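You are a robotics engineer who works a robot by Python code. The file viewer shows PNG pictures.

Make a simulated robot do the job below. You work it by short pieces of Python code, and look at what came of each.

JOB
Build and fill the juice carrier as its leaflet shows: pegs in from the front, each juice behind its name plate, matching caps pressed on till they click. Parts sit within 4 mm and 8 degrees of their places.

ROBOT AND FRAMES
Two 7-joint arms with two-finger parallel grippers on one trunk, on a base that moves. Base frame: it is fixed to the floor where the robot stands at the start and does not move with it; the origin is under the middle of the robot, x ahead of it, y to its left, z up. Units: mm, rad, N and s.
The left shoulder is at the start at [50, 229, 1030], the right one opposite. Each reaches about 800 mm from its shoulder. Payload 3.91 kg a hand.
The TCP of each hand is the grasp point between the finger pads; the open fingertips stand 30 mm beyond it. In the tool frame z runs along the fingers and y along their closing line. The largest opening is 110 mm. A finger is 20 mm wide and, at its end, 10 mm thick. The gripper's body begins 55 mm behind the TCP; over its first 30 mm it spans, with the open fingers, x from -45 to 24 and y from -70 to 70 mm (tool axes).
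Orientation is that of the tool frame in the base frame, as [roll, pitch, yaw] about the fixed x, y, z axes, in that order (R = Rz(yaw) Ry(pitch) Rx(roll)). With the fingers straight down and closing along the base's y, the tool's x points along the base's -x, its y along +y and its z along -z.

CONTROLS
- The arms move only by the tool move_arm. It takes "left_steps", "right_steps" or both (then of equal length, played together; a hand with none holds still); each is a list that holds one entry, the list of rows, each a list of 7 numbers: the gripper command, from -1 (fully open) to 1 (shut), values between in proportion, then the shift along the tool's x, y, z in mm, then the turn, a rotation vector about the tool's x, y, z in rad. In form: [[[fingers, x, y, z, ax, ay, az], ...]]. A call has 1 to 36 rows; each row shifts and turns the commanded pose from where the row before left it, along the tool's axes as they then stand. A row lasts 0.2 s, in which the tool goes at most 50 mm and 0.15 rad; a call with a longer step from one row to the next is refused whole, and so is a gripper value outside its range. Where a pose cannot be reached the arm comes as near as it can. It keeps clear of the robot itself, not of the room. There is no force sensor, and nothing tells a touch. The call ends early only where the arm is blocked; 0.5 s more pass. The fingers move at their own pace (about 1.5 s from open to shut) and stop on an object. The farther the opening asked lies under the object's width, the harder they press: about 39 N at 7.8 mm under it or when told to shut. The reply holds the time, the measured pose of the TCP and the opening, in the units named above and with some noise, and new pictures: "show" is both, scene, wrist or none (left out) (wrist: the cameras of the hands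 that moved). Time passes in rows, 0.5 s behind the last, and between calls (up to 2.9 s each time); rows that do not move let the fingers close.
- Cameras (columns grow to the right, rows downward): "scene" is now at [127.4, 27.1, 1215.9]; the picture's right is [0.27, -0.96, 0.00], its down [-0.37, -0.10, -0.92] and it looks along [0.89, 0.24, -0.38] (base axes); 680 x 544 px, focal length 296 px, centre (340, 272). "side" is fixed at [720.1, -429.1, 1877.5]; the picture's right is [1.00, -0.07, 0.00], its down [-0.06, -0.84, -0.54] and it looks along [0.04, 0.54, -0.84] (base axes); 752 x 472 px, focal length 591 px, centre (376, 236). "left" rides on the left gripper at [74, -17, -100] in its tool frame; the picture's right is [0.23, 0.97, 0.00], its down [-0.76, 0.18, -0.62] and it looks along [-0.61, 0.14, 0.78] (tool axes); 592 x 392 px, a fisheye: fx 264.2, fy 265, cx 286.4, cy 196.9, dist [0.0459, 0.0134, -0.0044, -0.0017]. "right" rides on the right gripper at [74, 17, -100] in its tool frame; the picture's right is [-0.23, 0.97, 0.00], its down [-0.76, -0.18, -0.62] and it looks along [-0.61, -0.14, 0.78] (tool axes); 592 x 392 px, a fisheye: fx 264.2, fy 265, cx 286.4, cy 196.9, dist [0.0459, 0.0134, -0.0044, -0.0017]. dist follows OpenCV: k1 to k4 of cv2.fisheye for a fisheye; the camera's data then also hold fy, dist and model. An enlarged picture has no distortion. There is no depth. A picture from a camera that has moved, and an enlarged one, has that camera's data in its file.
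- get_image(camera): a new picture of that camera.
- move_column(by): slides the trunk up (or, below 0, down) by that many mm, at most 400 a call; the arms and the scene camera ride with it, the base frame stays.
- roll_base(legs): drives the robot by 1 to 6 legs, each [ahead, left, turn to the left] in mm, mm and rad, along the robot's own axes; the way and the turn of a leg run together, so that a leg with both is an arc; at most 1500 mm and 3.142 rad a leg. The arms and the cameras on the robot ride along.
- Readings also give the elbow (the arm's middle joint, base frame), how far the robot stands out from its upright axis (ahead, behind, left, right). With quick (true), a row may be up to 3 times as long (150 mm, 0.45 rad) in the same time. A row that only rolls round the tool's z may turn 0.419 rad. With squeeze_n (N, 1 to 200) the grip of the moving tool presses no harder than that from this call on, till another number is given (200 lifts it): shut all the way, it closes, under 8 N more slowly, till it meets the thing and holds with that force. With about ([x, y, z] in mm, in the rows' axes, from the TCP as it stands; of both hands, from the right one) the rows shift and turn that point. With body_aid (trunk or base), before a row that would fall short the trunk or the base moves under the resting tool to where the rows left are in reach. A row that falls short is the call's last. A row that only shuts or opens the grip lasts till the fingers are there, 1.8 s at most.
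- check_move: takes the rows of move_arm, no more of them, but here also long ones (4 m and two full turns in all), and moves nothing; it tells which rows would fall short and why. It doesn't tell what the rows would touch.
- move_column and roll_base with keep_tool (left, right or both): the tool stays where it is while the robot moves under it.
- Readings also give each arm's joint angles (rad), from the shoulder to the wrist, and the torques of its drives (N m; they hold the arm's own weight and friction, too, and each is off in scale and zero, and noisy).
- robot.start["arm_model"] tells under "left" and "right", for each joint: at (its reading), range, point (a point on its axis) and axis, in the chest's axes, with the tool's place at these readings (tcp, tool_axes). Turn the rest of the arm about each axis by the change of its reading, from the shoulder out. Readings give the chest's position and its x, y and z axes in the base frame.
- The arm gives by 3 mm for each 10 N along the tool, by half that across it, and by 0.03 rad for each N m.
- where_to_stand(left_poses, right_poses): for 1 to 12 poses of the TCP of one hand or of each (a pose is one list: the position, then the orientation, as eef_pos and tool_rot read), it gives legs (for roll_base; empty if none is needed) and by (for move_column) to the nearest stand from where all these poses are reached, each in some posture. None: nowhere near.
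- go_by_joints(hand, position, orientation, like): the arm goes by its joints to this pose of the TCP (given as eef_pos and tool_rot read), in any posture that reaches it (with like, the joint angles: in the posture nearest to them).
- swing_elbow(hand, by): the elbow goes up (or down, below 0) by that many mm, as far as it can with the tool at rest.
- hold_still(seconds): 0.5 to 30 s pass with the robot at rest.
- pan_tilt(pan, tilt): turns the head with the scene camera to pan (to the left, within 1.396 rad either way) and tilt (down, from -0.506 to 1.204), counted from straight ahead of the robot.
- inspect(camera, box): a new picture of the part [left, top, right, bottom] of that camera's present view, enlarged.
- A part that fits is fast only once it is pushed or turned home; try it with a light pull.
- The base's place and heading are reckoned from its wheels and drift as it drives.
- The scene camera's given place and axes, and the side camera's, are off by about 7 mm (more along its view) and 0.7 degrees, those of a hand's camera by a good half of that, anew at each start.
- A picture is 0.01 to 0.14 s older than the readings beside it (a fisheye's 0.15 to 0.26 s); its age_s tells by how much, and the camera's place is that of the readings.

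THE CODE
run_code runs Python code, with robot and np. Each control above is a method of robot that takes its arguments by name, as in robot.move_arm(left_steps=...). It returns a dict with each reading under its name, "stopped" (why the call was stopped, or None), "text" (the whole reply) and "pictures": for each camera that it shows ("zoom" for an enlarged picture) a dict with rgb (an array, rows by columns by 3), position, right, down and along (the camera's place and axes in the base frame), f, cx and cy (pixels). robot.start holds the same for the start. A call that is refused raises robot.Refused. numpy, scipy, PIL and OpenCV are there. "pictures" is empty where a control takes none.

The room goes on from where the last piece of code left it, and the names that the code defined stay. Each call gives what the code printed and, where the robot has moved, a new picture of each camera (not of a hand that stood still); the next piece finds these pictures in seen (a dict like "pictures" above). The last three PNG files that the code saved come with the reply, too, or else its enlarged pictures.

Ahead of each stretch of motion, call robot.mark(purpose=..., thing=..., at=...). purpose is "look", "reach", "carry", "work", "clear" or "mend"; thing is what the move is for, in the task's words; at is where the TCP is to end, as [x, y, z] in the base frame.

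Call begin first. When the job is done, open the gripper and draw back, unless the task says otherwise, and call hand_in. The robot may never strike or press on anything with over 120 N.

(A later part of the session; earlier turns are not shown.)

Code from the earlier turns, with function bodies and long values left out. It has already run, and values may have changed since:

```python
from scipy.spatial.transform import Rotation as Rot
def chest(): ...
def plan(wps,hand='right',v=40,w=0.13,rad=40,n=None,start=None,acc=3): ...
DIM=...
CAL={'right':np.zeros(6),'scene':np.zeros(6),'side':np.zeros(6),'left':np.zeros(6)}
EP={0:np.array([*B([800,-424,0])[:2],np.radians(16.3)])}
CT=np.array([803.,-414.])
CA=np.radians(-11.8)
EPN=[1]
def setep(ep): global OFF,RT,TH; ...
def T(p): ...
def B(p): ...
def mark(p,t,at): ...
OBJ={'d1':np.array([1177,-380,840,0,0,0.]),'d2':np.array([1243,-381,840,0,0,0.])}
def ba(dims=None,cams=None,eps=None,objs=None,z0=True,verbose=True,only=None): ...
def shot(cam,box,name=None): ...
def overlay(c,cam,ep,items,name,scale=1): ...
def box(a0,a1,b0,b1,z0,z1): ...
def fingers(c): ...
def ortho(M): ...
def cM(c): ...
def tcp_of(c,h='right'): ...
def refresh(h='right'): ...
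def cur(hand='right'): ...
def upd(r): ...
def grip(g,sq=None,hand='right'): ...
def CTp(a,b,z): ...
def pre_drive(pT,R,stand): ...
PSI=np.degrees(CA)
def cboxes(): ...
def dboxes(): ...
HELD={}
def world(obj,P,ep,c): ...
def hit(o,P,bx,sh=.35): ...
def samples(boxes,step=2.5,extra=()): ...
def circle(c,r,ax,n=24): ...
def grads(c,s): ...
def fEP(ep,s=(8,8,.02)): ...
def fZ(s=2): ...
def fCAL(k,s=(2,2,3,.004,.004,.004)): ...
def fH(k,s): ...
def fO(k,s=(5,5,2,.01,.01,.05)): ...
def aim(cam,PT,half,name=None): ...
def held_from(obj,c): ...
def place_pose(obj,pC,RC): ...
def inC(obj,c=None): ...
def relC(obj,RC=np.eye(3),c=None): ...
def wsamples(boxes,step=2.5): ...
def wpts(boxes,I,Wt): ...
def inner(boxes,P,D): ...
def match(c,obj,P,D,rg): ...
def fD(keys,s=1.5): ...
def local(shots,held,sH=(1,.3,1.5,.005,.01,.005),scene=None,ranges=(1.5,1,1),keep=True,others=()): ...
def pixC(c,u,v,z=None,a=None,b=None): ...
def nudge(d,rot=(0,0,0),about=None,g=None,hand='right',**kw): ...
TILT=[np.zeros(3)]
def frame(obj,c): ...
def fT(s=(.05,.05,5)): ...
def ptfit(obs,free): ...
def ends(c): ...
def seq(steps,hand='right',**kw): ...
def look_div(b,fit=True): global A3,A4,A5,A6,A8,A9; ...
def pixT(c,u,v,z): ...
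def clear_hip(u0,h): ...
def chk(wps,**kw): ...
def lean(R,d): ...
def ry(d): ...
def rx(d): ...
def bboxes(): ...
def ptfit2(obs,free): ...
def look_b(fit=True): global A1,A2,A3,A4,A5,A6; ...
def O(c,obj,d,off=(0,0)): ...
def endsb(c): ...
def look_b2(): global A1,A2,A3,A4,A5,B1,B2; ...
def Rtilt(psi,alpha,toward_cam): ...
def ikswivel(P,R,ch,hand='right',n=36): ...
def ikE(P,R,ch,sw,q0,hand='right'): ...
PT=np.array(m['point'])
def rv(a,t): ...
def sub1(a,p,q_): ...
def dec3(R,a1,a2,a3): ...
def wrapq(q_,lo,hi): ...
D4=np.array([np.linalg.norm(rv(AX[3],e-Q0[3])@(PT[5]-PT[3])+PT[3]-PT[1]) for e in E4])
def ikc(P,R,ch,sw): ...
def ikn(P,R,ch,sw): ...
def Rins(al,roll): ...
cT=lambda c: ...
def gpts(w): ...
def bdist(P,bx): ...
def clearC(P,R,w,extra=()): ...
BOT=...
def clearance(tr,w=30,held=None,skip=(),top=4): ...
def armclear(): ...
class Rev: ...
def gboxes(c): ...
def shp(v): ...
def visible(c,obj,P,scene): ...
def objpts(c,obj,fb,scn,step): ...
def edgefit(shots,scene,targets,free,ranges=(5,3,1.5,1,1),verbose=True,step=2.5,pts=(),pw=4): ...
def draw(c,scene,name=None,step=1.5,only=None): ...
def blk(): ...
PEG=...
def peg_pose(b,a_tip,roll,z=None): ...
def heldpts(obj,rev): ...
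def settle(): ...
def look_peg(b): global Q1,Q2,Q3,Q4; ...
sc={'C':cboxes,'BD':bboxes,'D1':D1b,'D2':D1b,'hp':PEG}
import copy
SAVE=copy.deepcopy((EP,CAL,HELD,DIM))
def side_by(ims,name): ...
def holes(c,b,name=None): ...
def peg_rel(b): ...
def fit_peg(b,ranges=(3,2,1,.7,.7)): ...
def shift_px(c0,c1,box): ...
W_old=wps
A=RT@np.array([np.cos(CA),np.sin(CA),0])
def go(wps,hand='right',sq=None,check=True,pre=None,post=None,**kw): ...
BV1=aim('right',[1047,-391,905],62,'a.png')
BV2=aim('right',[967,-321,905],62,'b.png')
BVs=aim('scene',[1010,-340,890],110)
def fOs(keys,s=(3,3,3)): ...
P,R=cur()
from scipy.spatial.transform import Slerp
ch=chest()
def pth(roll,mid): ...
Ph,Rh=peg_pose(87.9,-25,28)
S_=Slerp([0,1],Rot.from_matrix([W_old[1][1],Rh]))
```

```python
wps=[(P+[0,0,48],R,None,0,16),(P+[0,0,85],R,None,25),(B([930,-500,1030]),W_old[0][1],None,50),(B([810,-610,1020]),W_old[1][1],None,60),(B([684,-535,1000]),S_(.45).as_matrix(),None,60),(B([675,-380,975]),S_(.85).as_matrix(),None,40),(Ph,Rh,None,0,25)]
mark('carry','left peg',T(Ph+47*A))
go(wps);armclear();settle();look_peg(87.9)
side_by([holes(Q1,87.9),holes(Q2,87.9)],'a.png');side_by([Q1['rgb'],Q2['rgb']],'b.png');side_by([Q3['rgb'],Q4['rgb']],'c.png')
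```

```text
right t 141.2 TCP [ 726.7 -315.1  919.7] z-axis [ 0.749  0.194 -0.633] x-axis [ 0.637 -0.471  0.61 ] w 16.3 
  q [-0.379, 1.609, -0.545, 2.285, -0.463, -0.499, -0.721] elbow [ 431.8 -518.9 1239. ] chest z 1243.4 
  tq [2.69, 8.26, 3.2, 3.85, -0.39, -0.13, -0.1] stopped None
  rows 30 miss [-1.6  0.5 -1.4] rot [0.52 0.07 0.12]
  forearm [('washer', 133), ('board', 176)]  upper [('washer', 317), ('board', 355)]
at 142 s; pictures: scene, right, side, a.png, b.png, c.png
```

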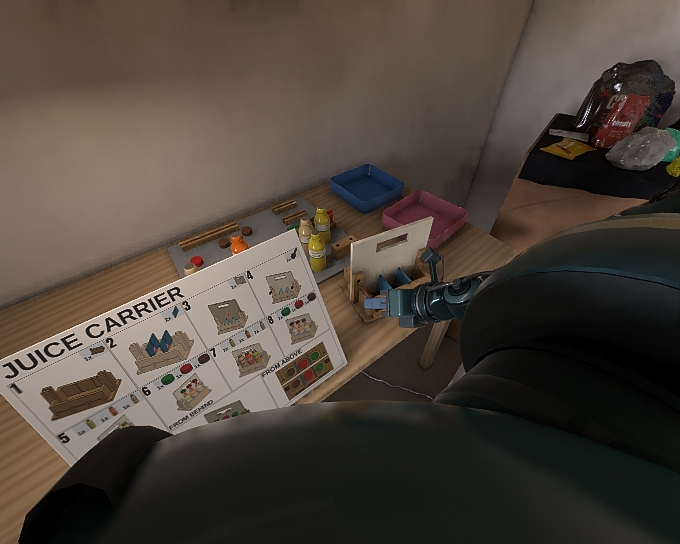

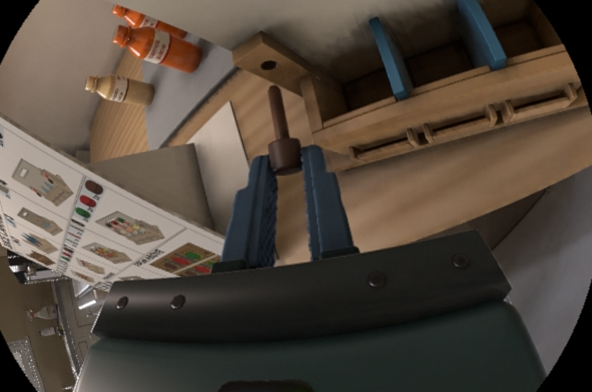

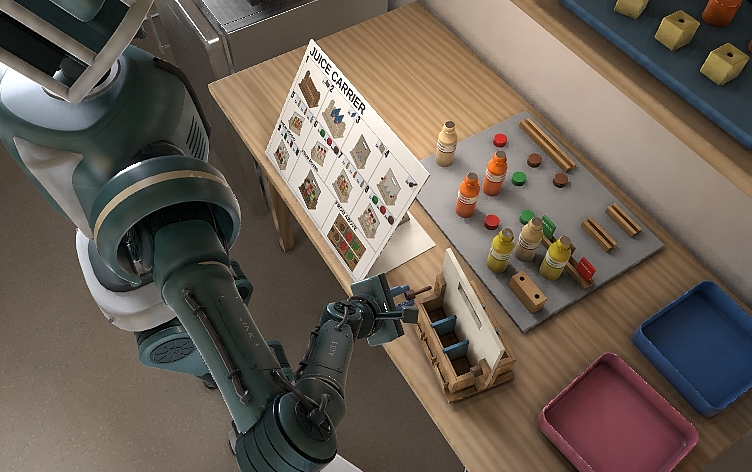

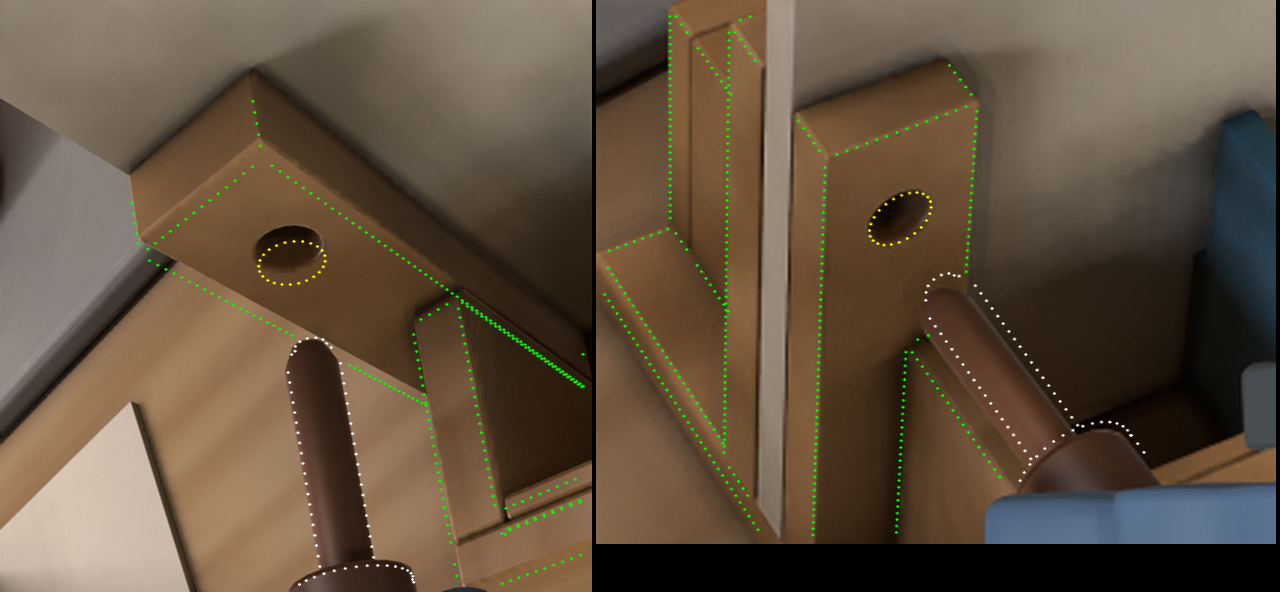

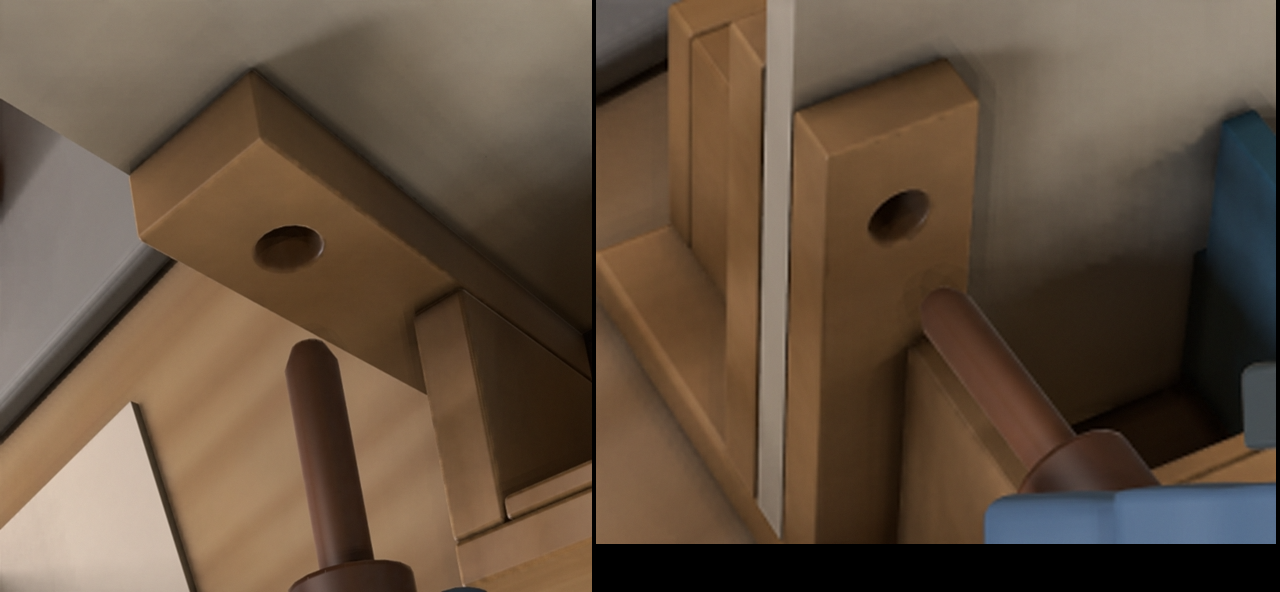

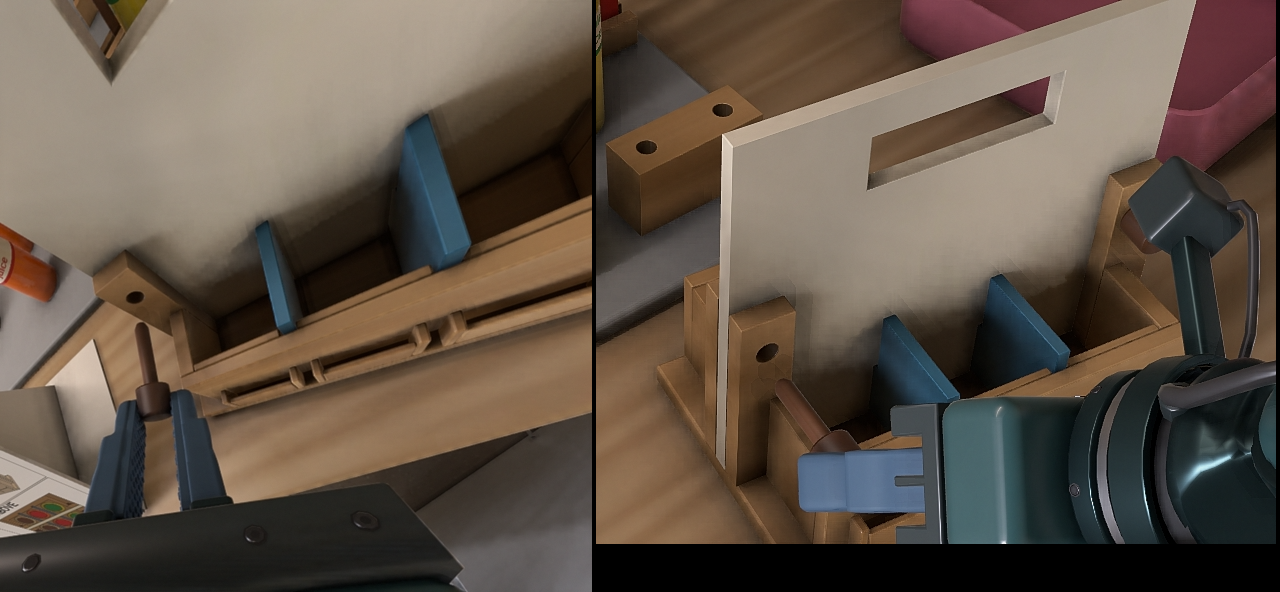

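```python
pts=[(Q1,'C','(-sp,bh,zh)',np.array([289,249])),(Q2,'C','(-sp,bh,zh)',np.array([303,215.5])),(Q1,'hp','(0,0,-pinl)',np.array([311,349])),(Q2,'hp','(0,0,-pinl)',np.array([340,301]))]*3
d=edgefit([Q1,Q2,Q3,Q4],sc,['C','hp'],[fEP(11,(3,3,.01)),fT((.006,.006,3)),fCAL('scene',(3,3,3,.003,.003,.003)),fH('hp',(.7,.5,.7,.01,.015,.01))],ranges=(2.5,1.5,1),pts=pts)
d=edgefit([Q1,Q2,Q3,Q4],sc,['C','hp'],[fEP(11,(3,3,.01)),fT((.006,.006,3)),fCAL('scene',(3,3,3,.003,.003,.003)),fH('hp',(.5,.3,.5,.01,.015,.01))],ranges=(1,.7),pts=pts[:2]*3)
peg_rel(87.9);print(HELD['hp'],TILT)
side_by([holes(Q1,87.9),holes(Q2,87.9)],'a.png')
PK1=aim('right',CTp(-66,40,860),45,'b.png');PK2=aim('right',CTp(-66,-15,860),50,'c.png');PKstate=copy.deepcopy((EP,TILT,CAL))
```

```text
[('right', 'C', 153, 0.19), ('right', 'hp', 161, 0.18), ('scene', 'C', 187, 0.26), ('scene', 'hp', 161, 0.23), ('right', 'C', 552, 0.36), ('right', 'hp', 231, 0.26), ('scene', 'C', 310, 0.21), ('scene', 'hp', 161, 0.31)]
   [('right', 'C', 150, 0.2), ('right', 'hp', 164, 0.07), ('scene', 'C', 178, 0.19), ('scene', 'hp', 161, 0.17), ('right', 'C', 543, 0.29), ('right', 'hp', 244, 0.26), ('scene', 'C', 307, 0.19), ('scene', 'hp', 162, 0.26)]
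tip [-27.86  89.73  74.56] err b,z [ 1.83 -3.28] axis deg (b,z) [ 1.19 -1.64]
[12.656 -0.032 32.853 -0.003 -2.374 -0.007] [array([-0.003,  0.   ,  1.14 ])]
at 142 s; pictures: a.png, b.png, c.png
```

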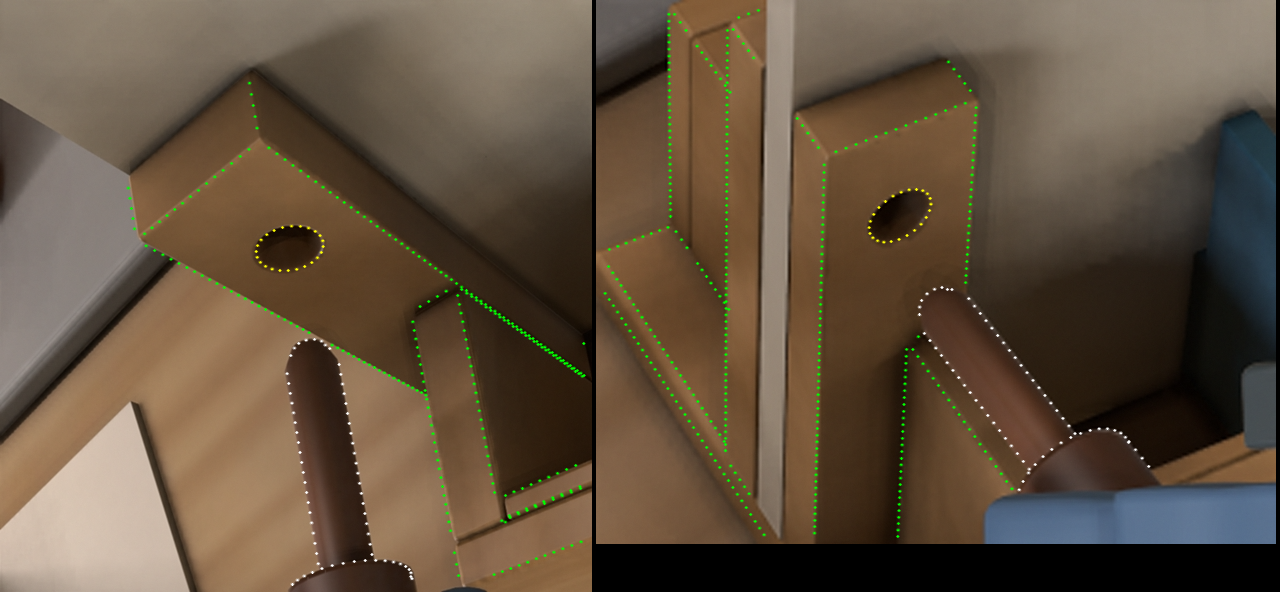

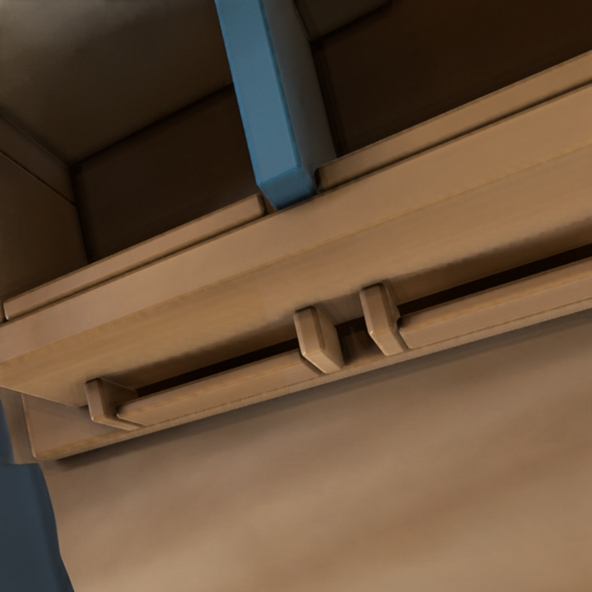

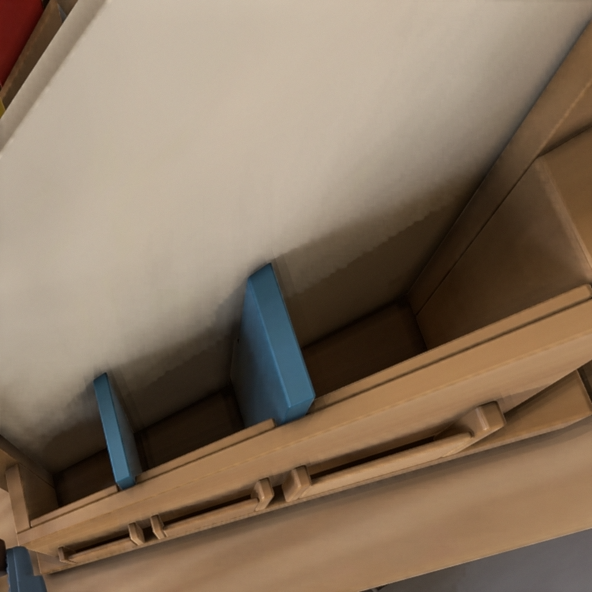

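```python
tipW=world('hp',np.array([[0,0,-DIM['pinl']]]),11,Q1)[0];TILT[0]=np.zeros(3)
mark('work','left peg',T(Ph+47*A))
seq([((8,-1.8,3.3),(0,-1.5,-1.1),tipW),((3.5,0,0),(0,0,0),None)],v=5)
settle();look_peg(87.9);side_by([Q1['rgb'],Q2['rgb']],'b.png');fit_peg(87.9)
```

```text
right t 143.0 TCP [ 737.6 -316.6  921.3] z-axis [ 0.764  0.171 -0.622] x-axis [ 0.616 -0.478  0.626] w 16.3 
  q [-0.358, 1.562, -0.52, 2.264, -0.384, -0.501, -0.813] elbow [ 424.4 -516.1 1223.1] chest z 1243.4 
  tq [2.57, 8.16, 4.13, 3.83, -0.43, -0.1, -0.12] stopped None
  rows 4 miss [1.5 0.  0. ] rot [-0.32  0.44 -0.04]
   [('right', 'C', 145, 0.14), ('right', 'hp', 168, 0.11), ('scene', 'C', 178, 0.1), ('scene', 'hp', 137, 0.1), ('right', 'C', 644, 0.29), ('right', 'hp', 224, 0.33), ('scene', 'C', 285, 0.16), ('scene', 'hp', 140, 0.16)]
[-0.775  0.299  0.003  0.     0.003  1.492 -0.303  0.182 -0.204 -0.     0.    -0.001  0.008  0.021  0.005 -0.     0.    -0.001]
tip [-14.09  87.89  76.84] err b,z [-0.01 -1.  ] axis deg (b,z) [-0.09 -0.34]
at 143 s; pictures: scene, right, side, b.png, a.png
```

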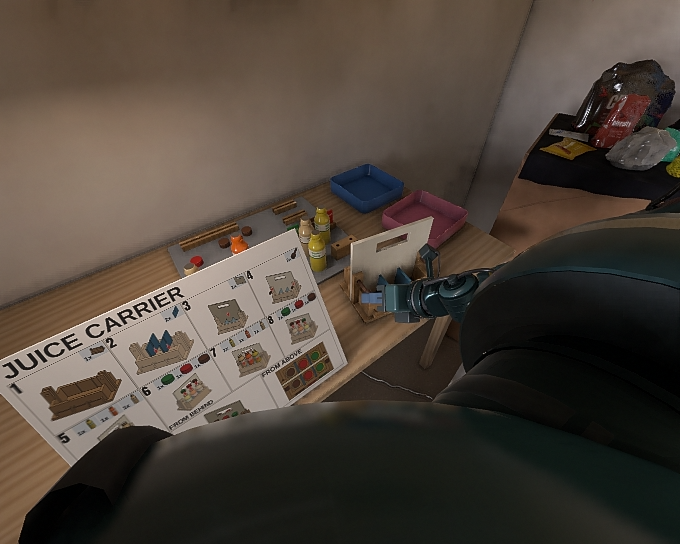

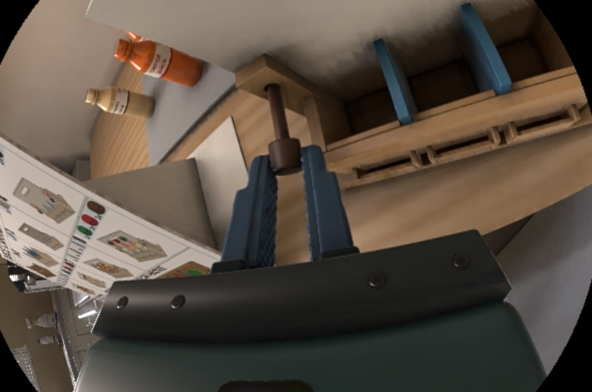

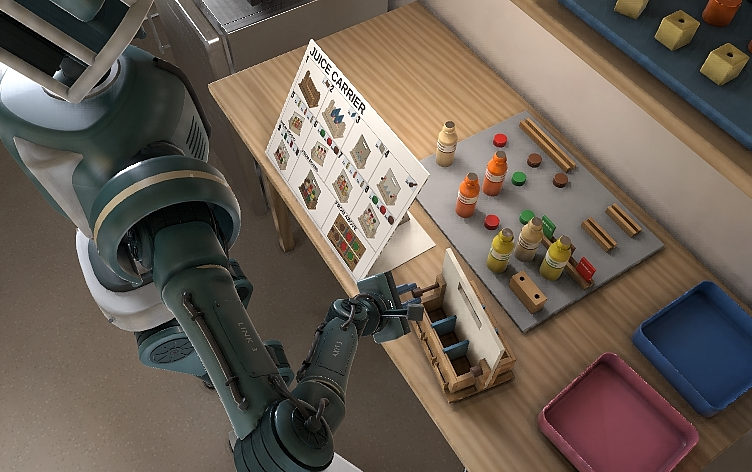

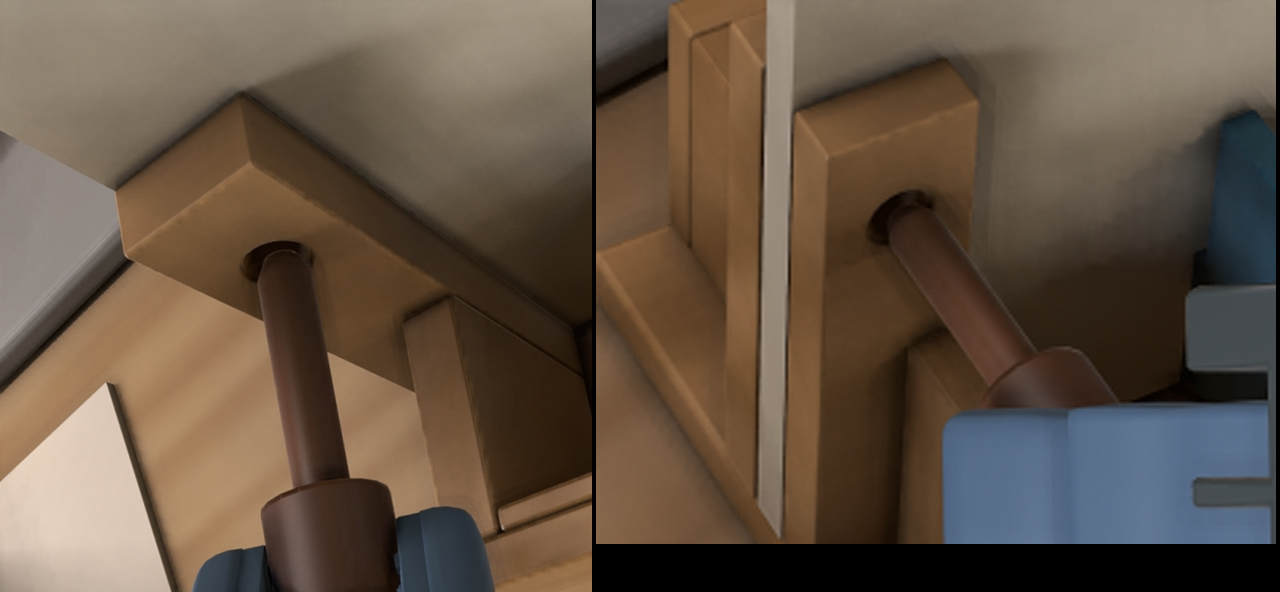

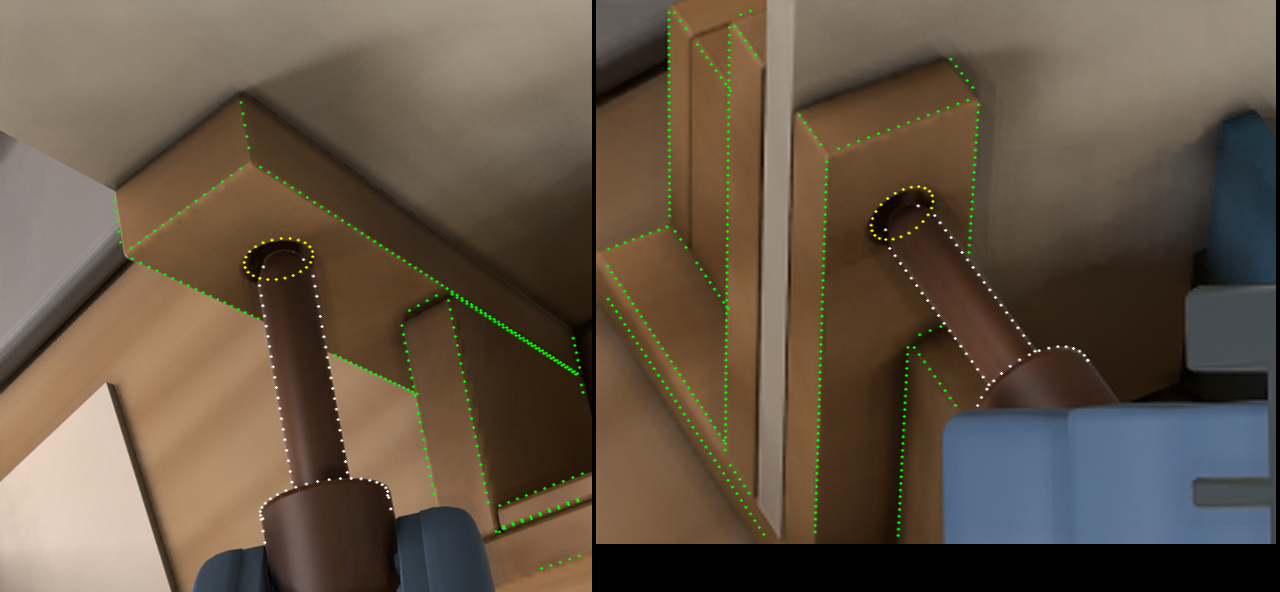

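```python
REF=Q2;bx=(190,50,385,165)
seq([((1.5,0,.8),(0,0,0),None),((17,0,0),(0,0,0),None)],v=5)
c=shot('scene',REF['box']);s,q_=shift_px(REF,c,bx);print(s,q_)
if np.abs(s).max()<=4:
    nudge((14,0,0),v=5);c=shot('scene',REF['box']);print(shift_px(REF,c,bx))
settle();look_peg(87.9);side_by([Q1['rgb'],Q2['rgb']],'b.png');fit_peg(87.9)
```

```text
right t 144.8 TCP [ 755.7 -321.4  921.5] z-axis [ 0.769  0.173 -0.616] x-axis [ 0.612 -0.479  0.629] w 16.3 
  q [-0.311, 1.517, -0.501, 2.227, -0.258, -0.461, -0.948] elbow [ 421.1 -518.4 1215.2] chest z 1243.3 
  tq [3.65, 8.25, 5.47, 3.44, -0.54, -0.23, -0.11] stopped None
  rows 6 miss [-1.  -0.5 -0.7] rot [ 0.17 -0.38  0.22]
[-5 -6] 0.945
   [('right', 'C', 128, 0.09), ('right', 'hp', 176, 0.12), ('scene', 'C', 163, 0.08), ('scene', 'hp', 80, 0.05), ('right', 'C', 618, 0.25), ('right', 'hp', 174, 0.33), ('scene', 'C', 256, 0.15), ('scene', 'hp', 80, 0.12)]
[ 2.049  0.226 -0.004  0.001  0.001  0.741  0.201 -0.633 -0.221 -0.    -0.    -0.     0.017  0.064  0.037  0.    -0.     0.   ]
tip [ 1.85 87.81 78.44] err b,z [-0.09  0.6 ] axis deg (b,z) [ 0.32 -0.05]
at 145 s; pictures: scene, right, side, b.png, a.png
```

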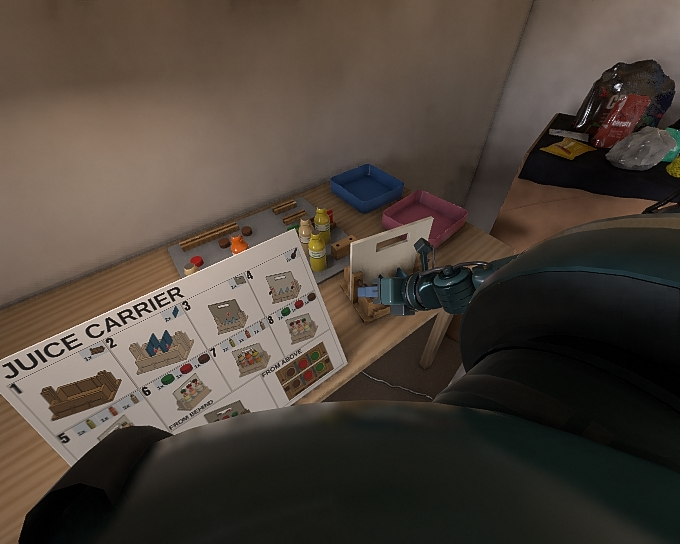

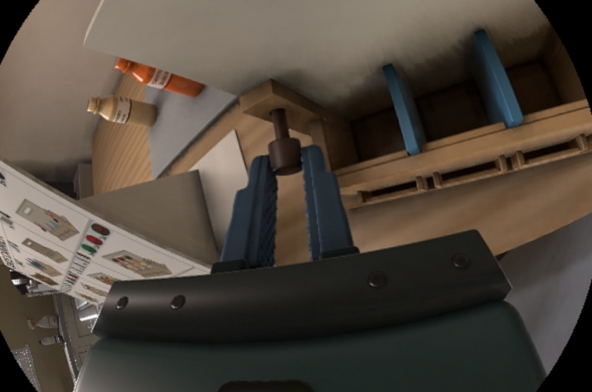

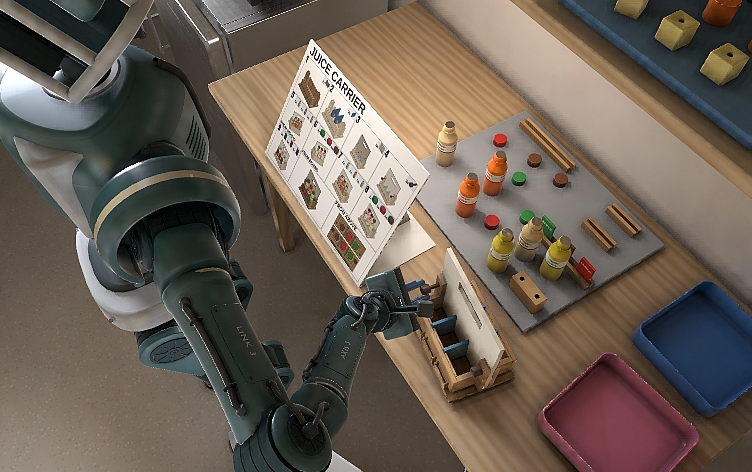

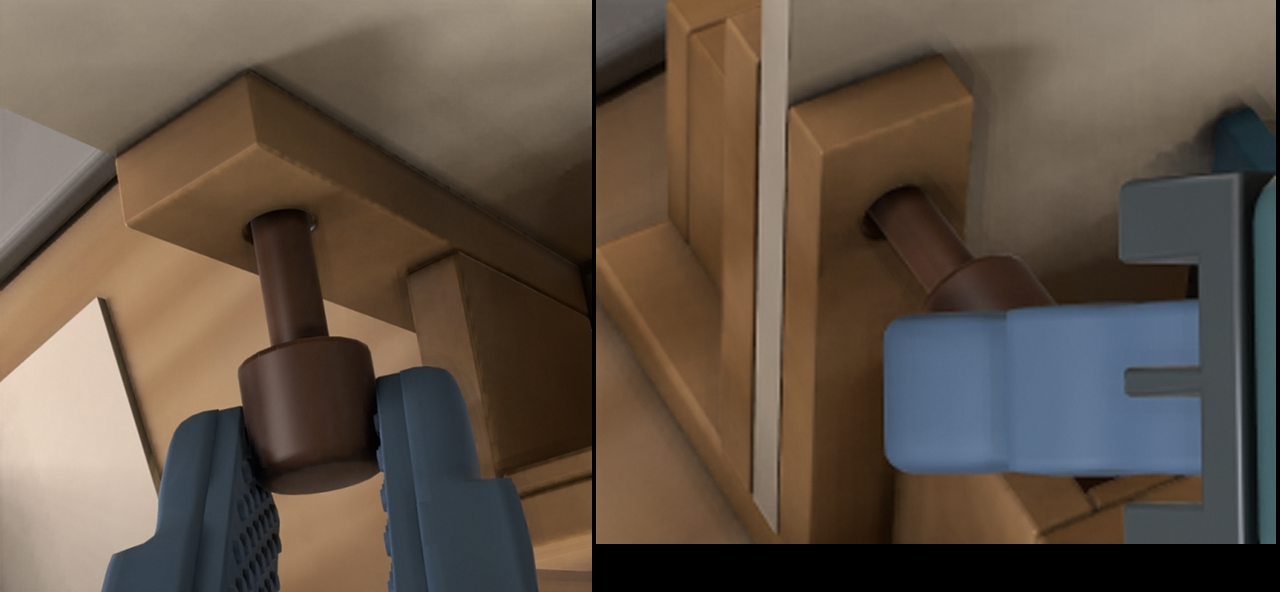

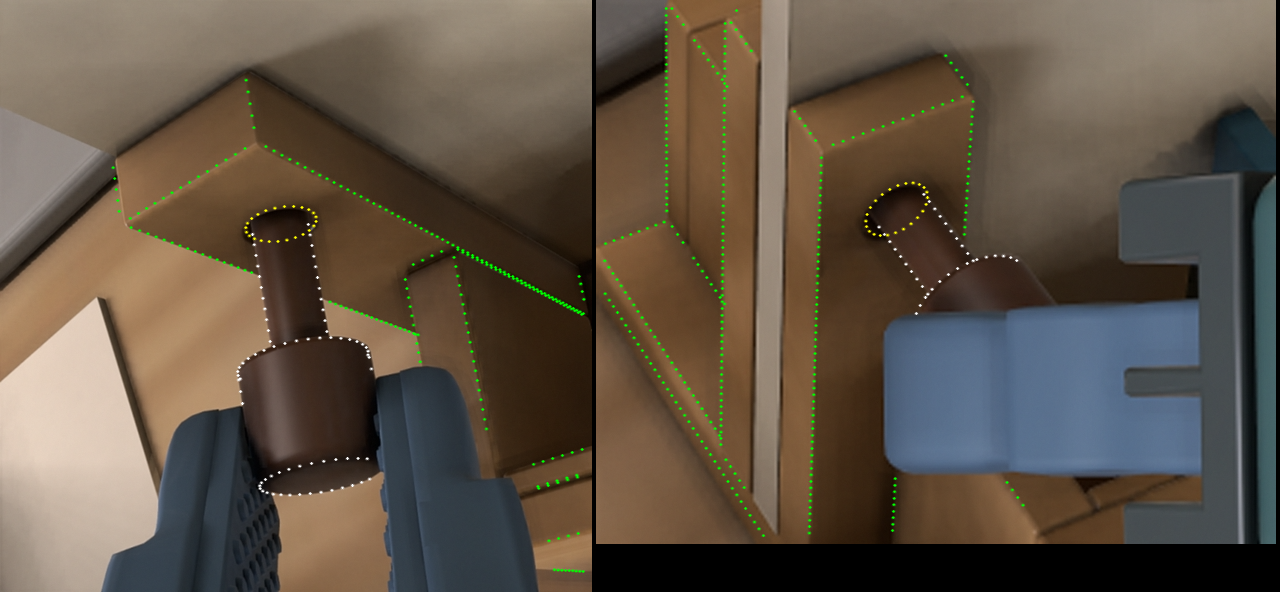

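```python
REF=Q2
seq([((.5,.2,-.8),(0,0,0),None),((9,0,0),(0,0,0),None)],v=4)
c=shot('scene',REF['box']);s,q_=shift_px(REF,c,bx);print(s,q_)
if np.abs(s).max()<=6:
    nudge((8,0,0),v=4);c=shot('scene',REF['box']);print(shift_px(REF,c,bx))
settle();look_peg(87.9);side_by([Q1['rgb'],Q2['rgb']],'b.png');fit_peg(87.9)
```

```text
right t 146.6 TCP [ 762.8 -322.6  921. ] z-axis [ 0.77   0.176 -0.613] x-axis [ 0.612 -0.477  0.631] w 16.3 
  q [-0.26, 1.48, -0.511, 2.197, -0.171, -0.442, -1.049] elbow [ 418.8 -515.3 1201.6] chest z 1243.4 
  tq [3.12, 7.96, 4.09, 3.4, -0.34, -0.51, -0.12] stopped None
  rows 5 miss [-0.4 -0.  -0. ] rot [ 0.06 -0.16  0.01]
[0 0] 0.976
right t 147.6 TCP [ 769.7 -324.   921. ] z-axis [ 0.771  0.175 -0.613] x-axis [ 0.611 -0.477  0.632] w 16.3 
  q [-0.208, 1.45, -0.532, 2.18, -0.093, -0.442, -1.136] elbow [ 418.1 -512.6 1194.3] chest z 1243.4 
  tq [2.9, 8.01, 4.43, 3.94, -0.23, -0.01, -0.13] stopped None
  rows 4 miss [-0.9  0.2  0. ] rot [-0.08 -0.03 -0.04]
(array([ 0, -1]), 0.917)
   [('right', 'C', 94, 0.24), ('right', 'hp', 122, 0.21), ('scene', 'C', 142, 0.07), ('scene', 'hp', 28, 0.24), ('right', 'C', 564, 0.79), ('right', 'hp', 118, 0.98), ('scene', 'C', 252, 0.17), ('scene', 'hp', 28, 0.24)]
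[-1.501 -1.163 -0.001 -0.001  0.001  0.342  0.669  0.544  0.203 -0.001  0.001 -0.    -0.054 -0.012 -0.033  0.     0.001  0.   ]
tip [19.54 88.6  78.5 ] err b,z [0.7  0.66] axis deg (b,z) [0.33 0.15]
at 148 s; pictures: scene, right, side, b.png, a.png
```

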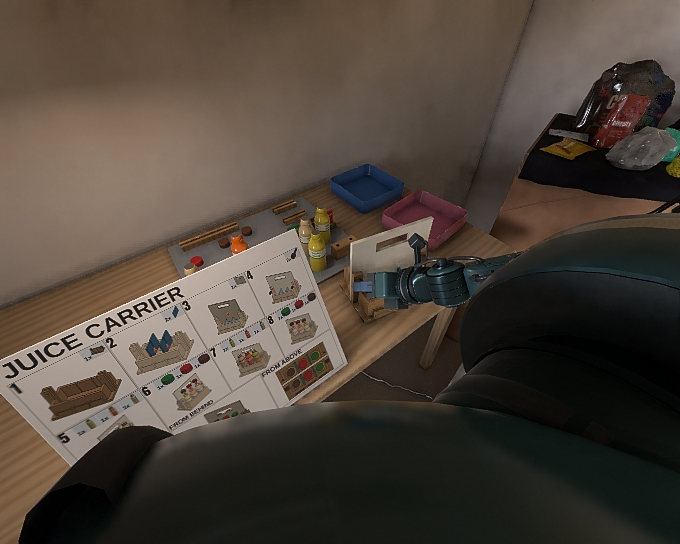

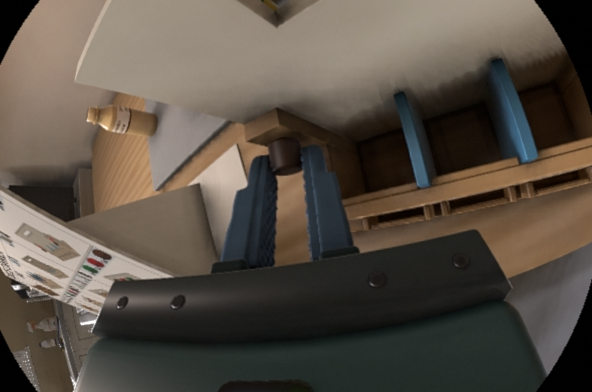

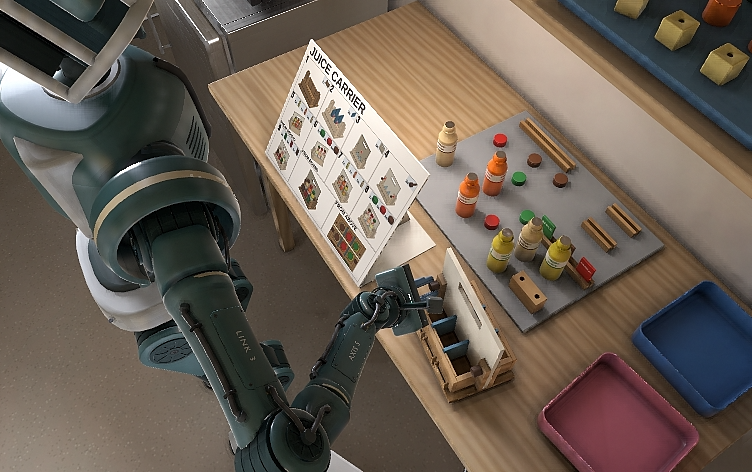

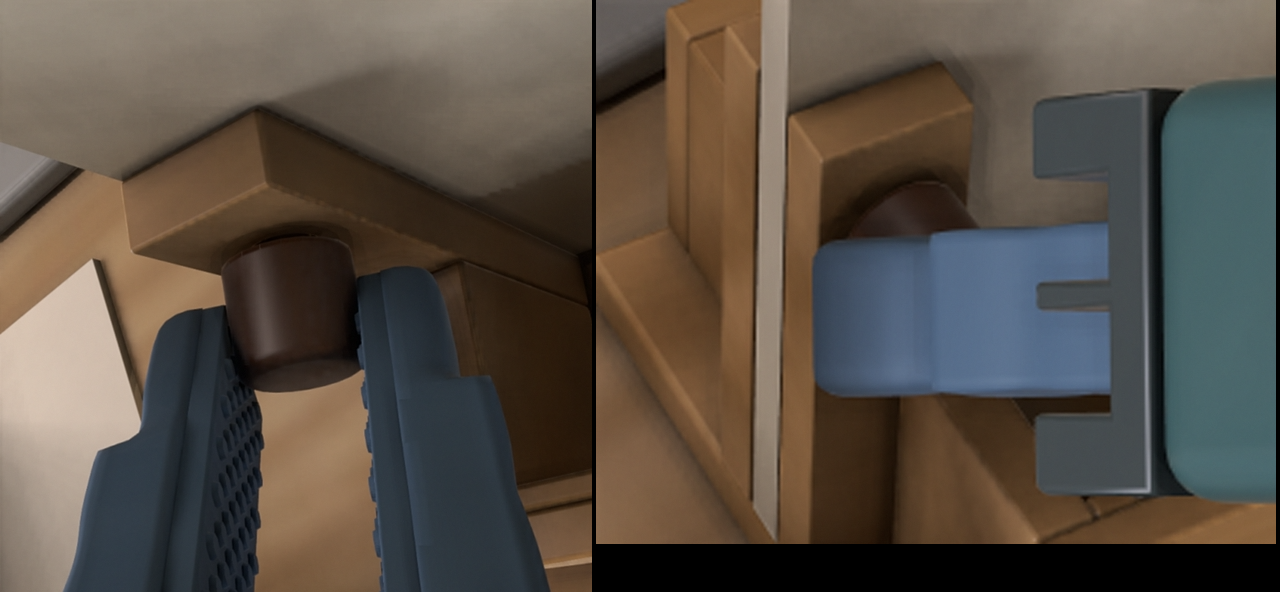

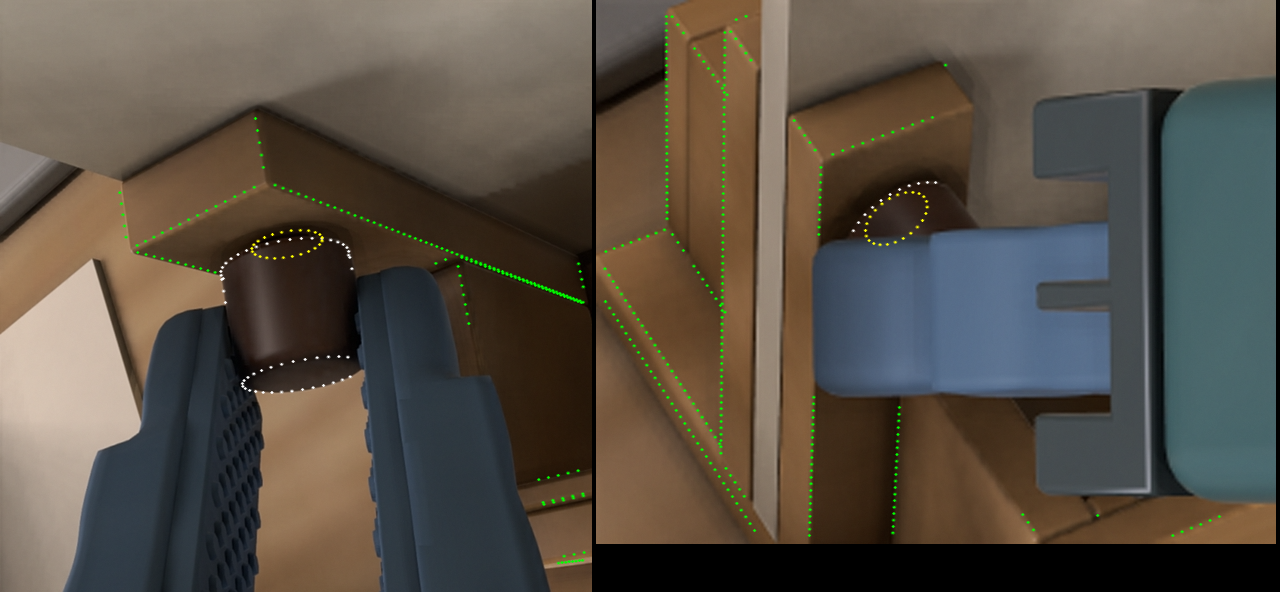

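```python
REF=Q2
nudge((3.6,-.2,-.2),v=2)
settle();look_peg(87.9);side_by([Q1['rgb'],Q2['rgb']],'b.png');print(shift_px(REF,shot('scene',REF['box']),bx));fit_peg(87.9)
```

```text
right t 149.2 TCP [ 775.6 -324.4  921.2] z-axis [ 0.771  0.176 -0.612] x-axis [ 0.61  -0.478  0.631] w 16.3 
  q [-0.185, 1.443, -0.543, 2.168, -0.061, -0.435, -1.166] elbow [ 423.1 -514.1 1189.2] chest z 1243.4 
  tq [3.92, 8.18, 5.11, 3.28, -0.33, -0.22, -0.17] stopped None
  rows 4 miss [0.8 0.2 0.3] rot [ 0.07 -0.02 -0.1 ]
(array([ -8, -10]), 0.949)
   [('right', 'C', 105, 0.15), ('right', 'hp', 72, 0.23), ('scene', 'C', 146, 0.1), ('right', 'C', 484, 0.43), ('right', 'hp', 66, 1.08), ('scene', 'C', 278, 0.15)]
[ 0.185  0.59  -0.013  0.002  0.001  0.17  -0.156  0.356  0.578 -0.     0.     0.001 -0.016  0.01  -0.006 -0.     0.001 -0.   ]
tip [22.36 88.61 78.46] err b,z [0.71 0.61] axis deg (b,z) [0.96 0.2 ]
at 150 s; pictures: scene, right, side, b.png, a.png
```

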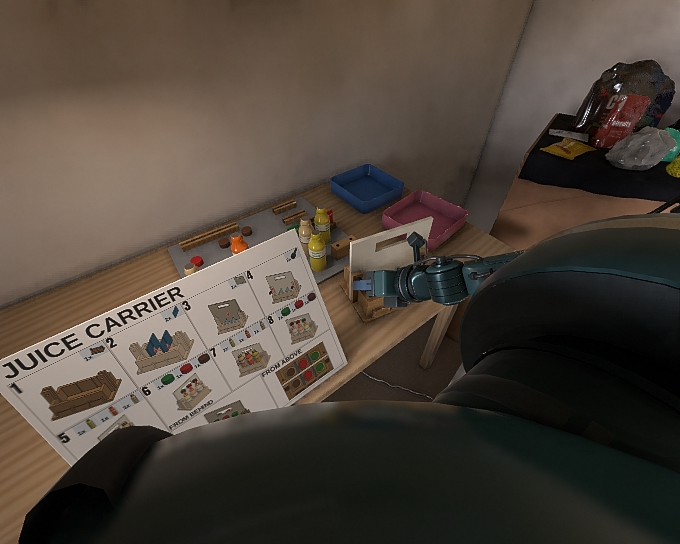

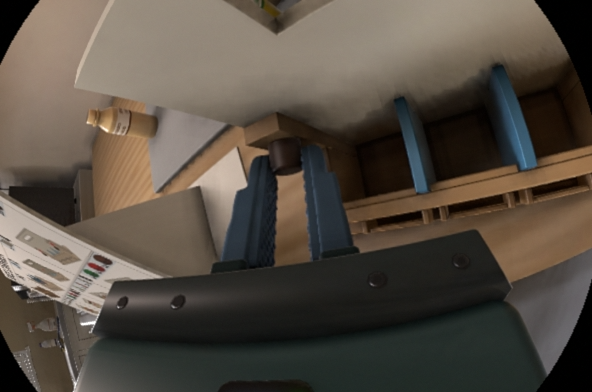

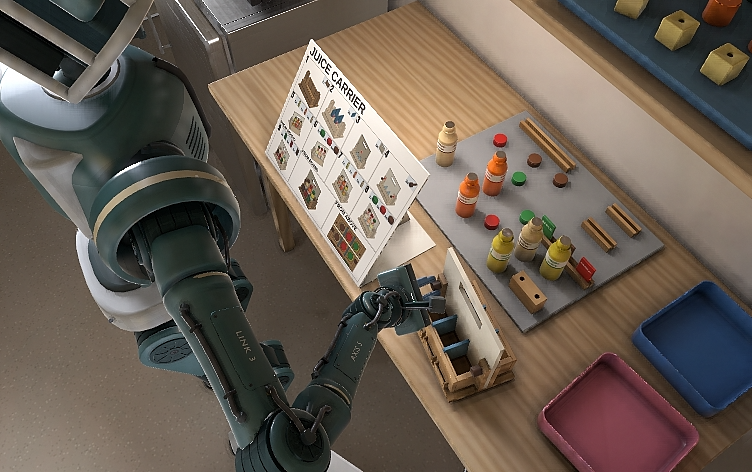

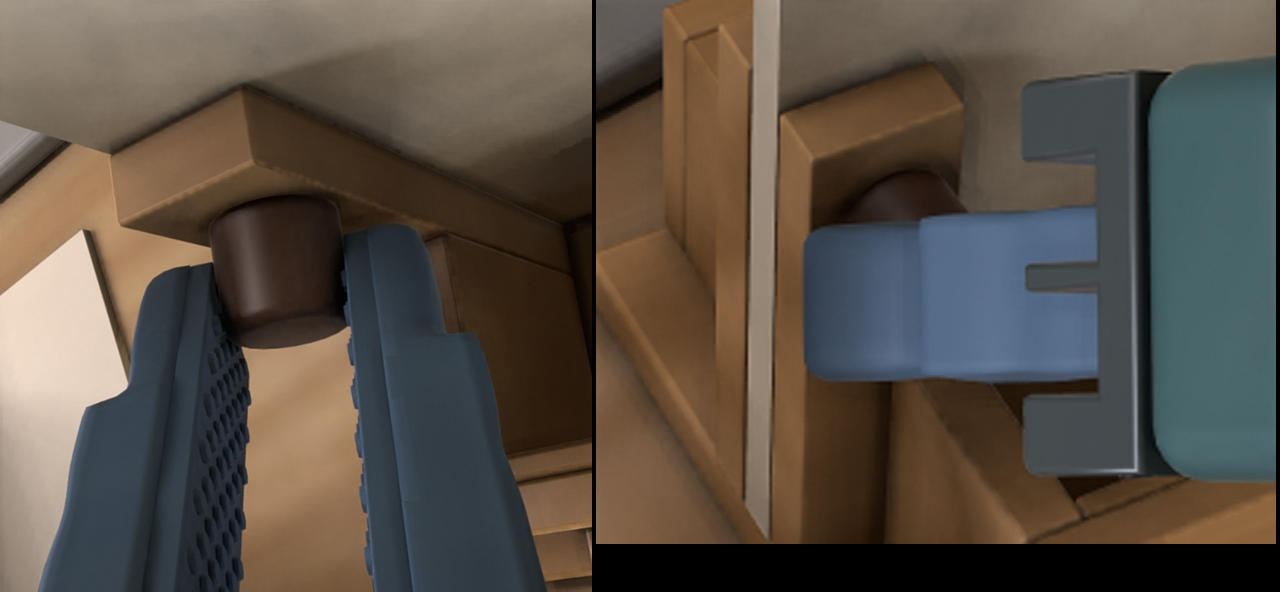

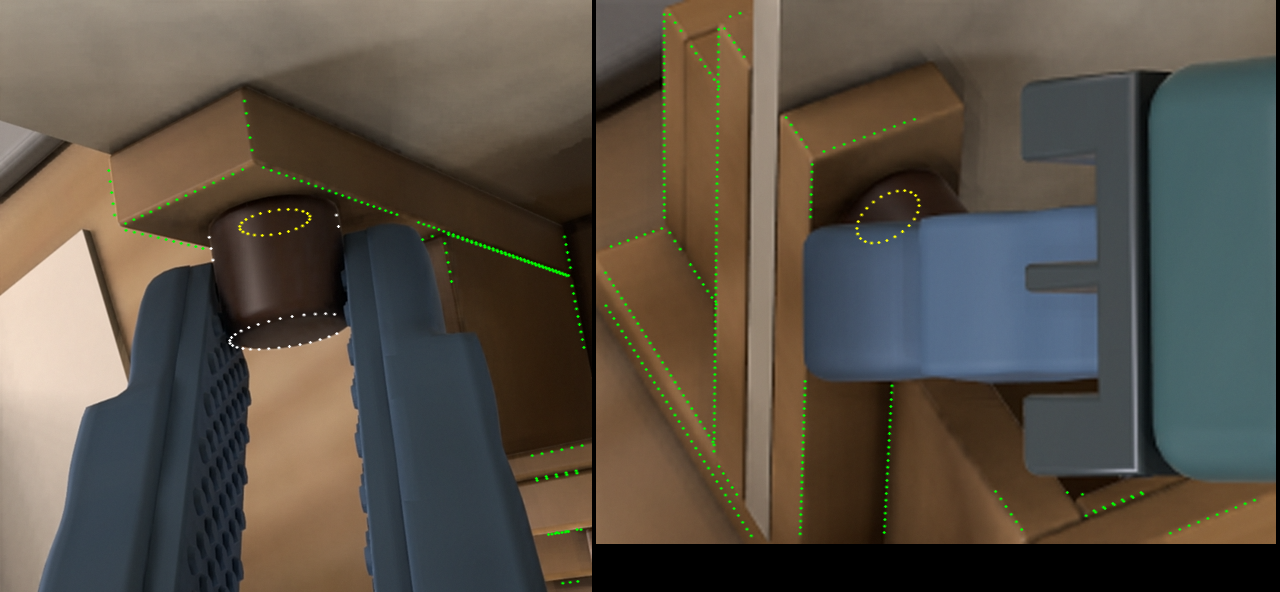

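```python
def reanchor(old):
    """keep the table frame as it was when the carrier's pose in this epoch was old"""
    global CT,CA,PSI
    ep=EPN[0];new=EP[ep].copy();EP[ep]=old.copy();fr={}
    for k in EP:
        th=EP[k][2]-CA;R2=Rot.from_euler('z',th).as_matrix()[:2,:2];fr[k]=(th,R2,EP[k][:2]-R2@np.array(CT))
    th,R2,off=fr[ep];CT=R2.T@(new[:2]-off);CA=new[2]-th;PSI=float(np.degrees(CA))
    for k,(th,R2,off) in fr.items(): EP[k]=np.r_[R2@CT+off,th+CA]
    setep(ep);print('carrier at',np.round(CT,1),round(PSI,2))
print(EP[11],SAVE[0][11],CAL['scene'],SAVE[1]['scene'])
reanchor(SAVE[0][11])
DIM.update(br=21,bz1=82,bz2=104,bnr=11.2,bcr=13.8,bcz=2,bH_=119)
BOTR=Rev(lambda:[(DIM['br']-1,0),(DIM['br'],1.5),(DIM['br'],DIM['bz1']),(DIM['bnr']+.3,DIM['bz2']),(DIM['bcr'],DIM['bz2']+.01),(DIM['bcr'],DIM['bz2']+DIM['bcz']),(DIM['bnr'],DIM['bz2']+DIM['bcz']+.01),(DIM['bnr'],DIM['bH_'])],[0,4,5,7],None)
for k,p in BOT.items(): OBJ[k]=np.array([p[0],p[1],831.,0,0,0])
sb={k:BOTR for k in ['apple1','potato1','apple2']}
side_by([draw(BV1,sb),draw(BV2,sb),draw(BVs,sb)],'a.png')
```

```text
[909.868   1.569   0.267] [909.251   2.126   0.273] [  6.201   8.042 -18.064  -0.007  -0.01    0.006] [  5.126   5.005 -18.991  -0.011  -0.011   0.005]
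carrier at [ 803.3 -414.8] -12.17
at 150 s; pictures: a.png
```

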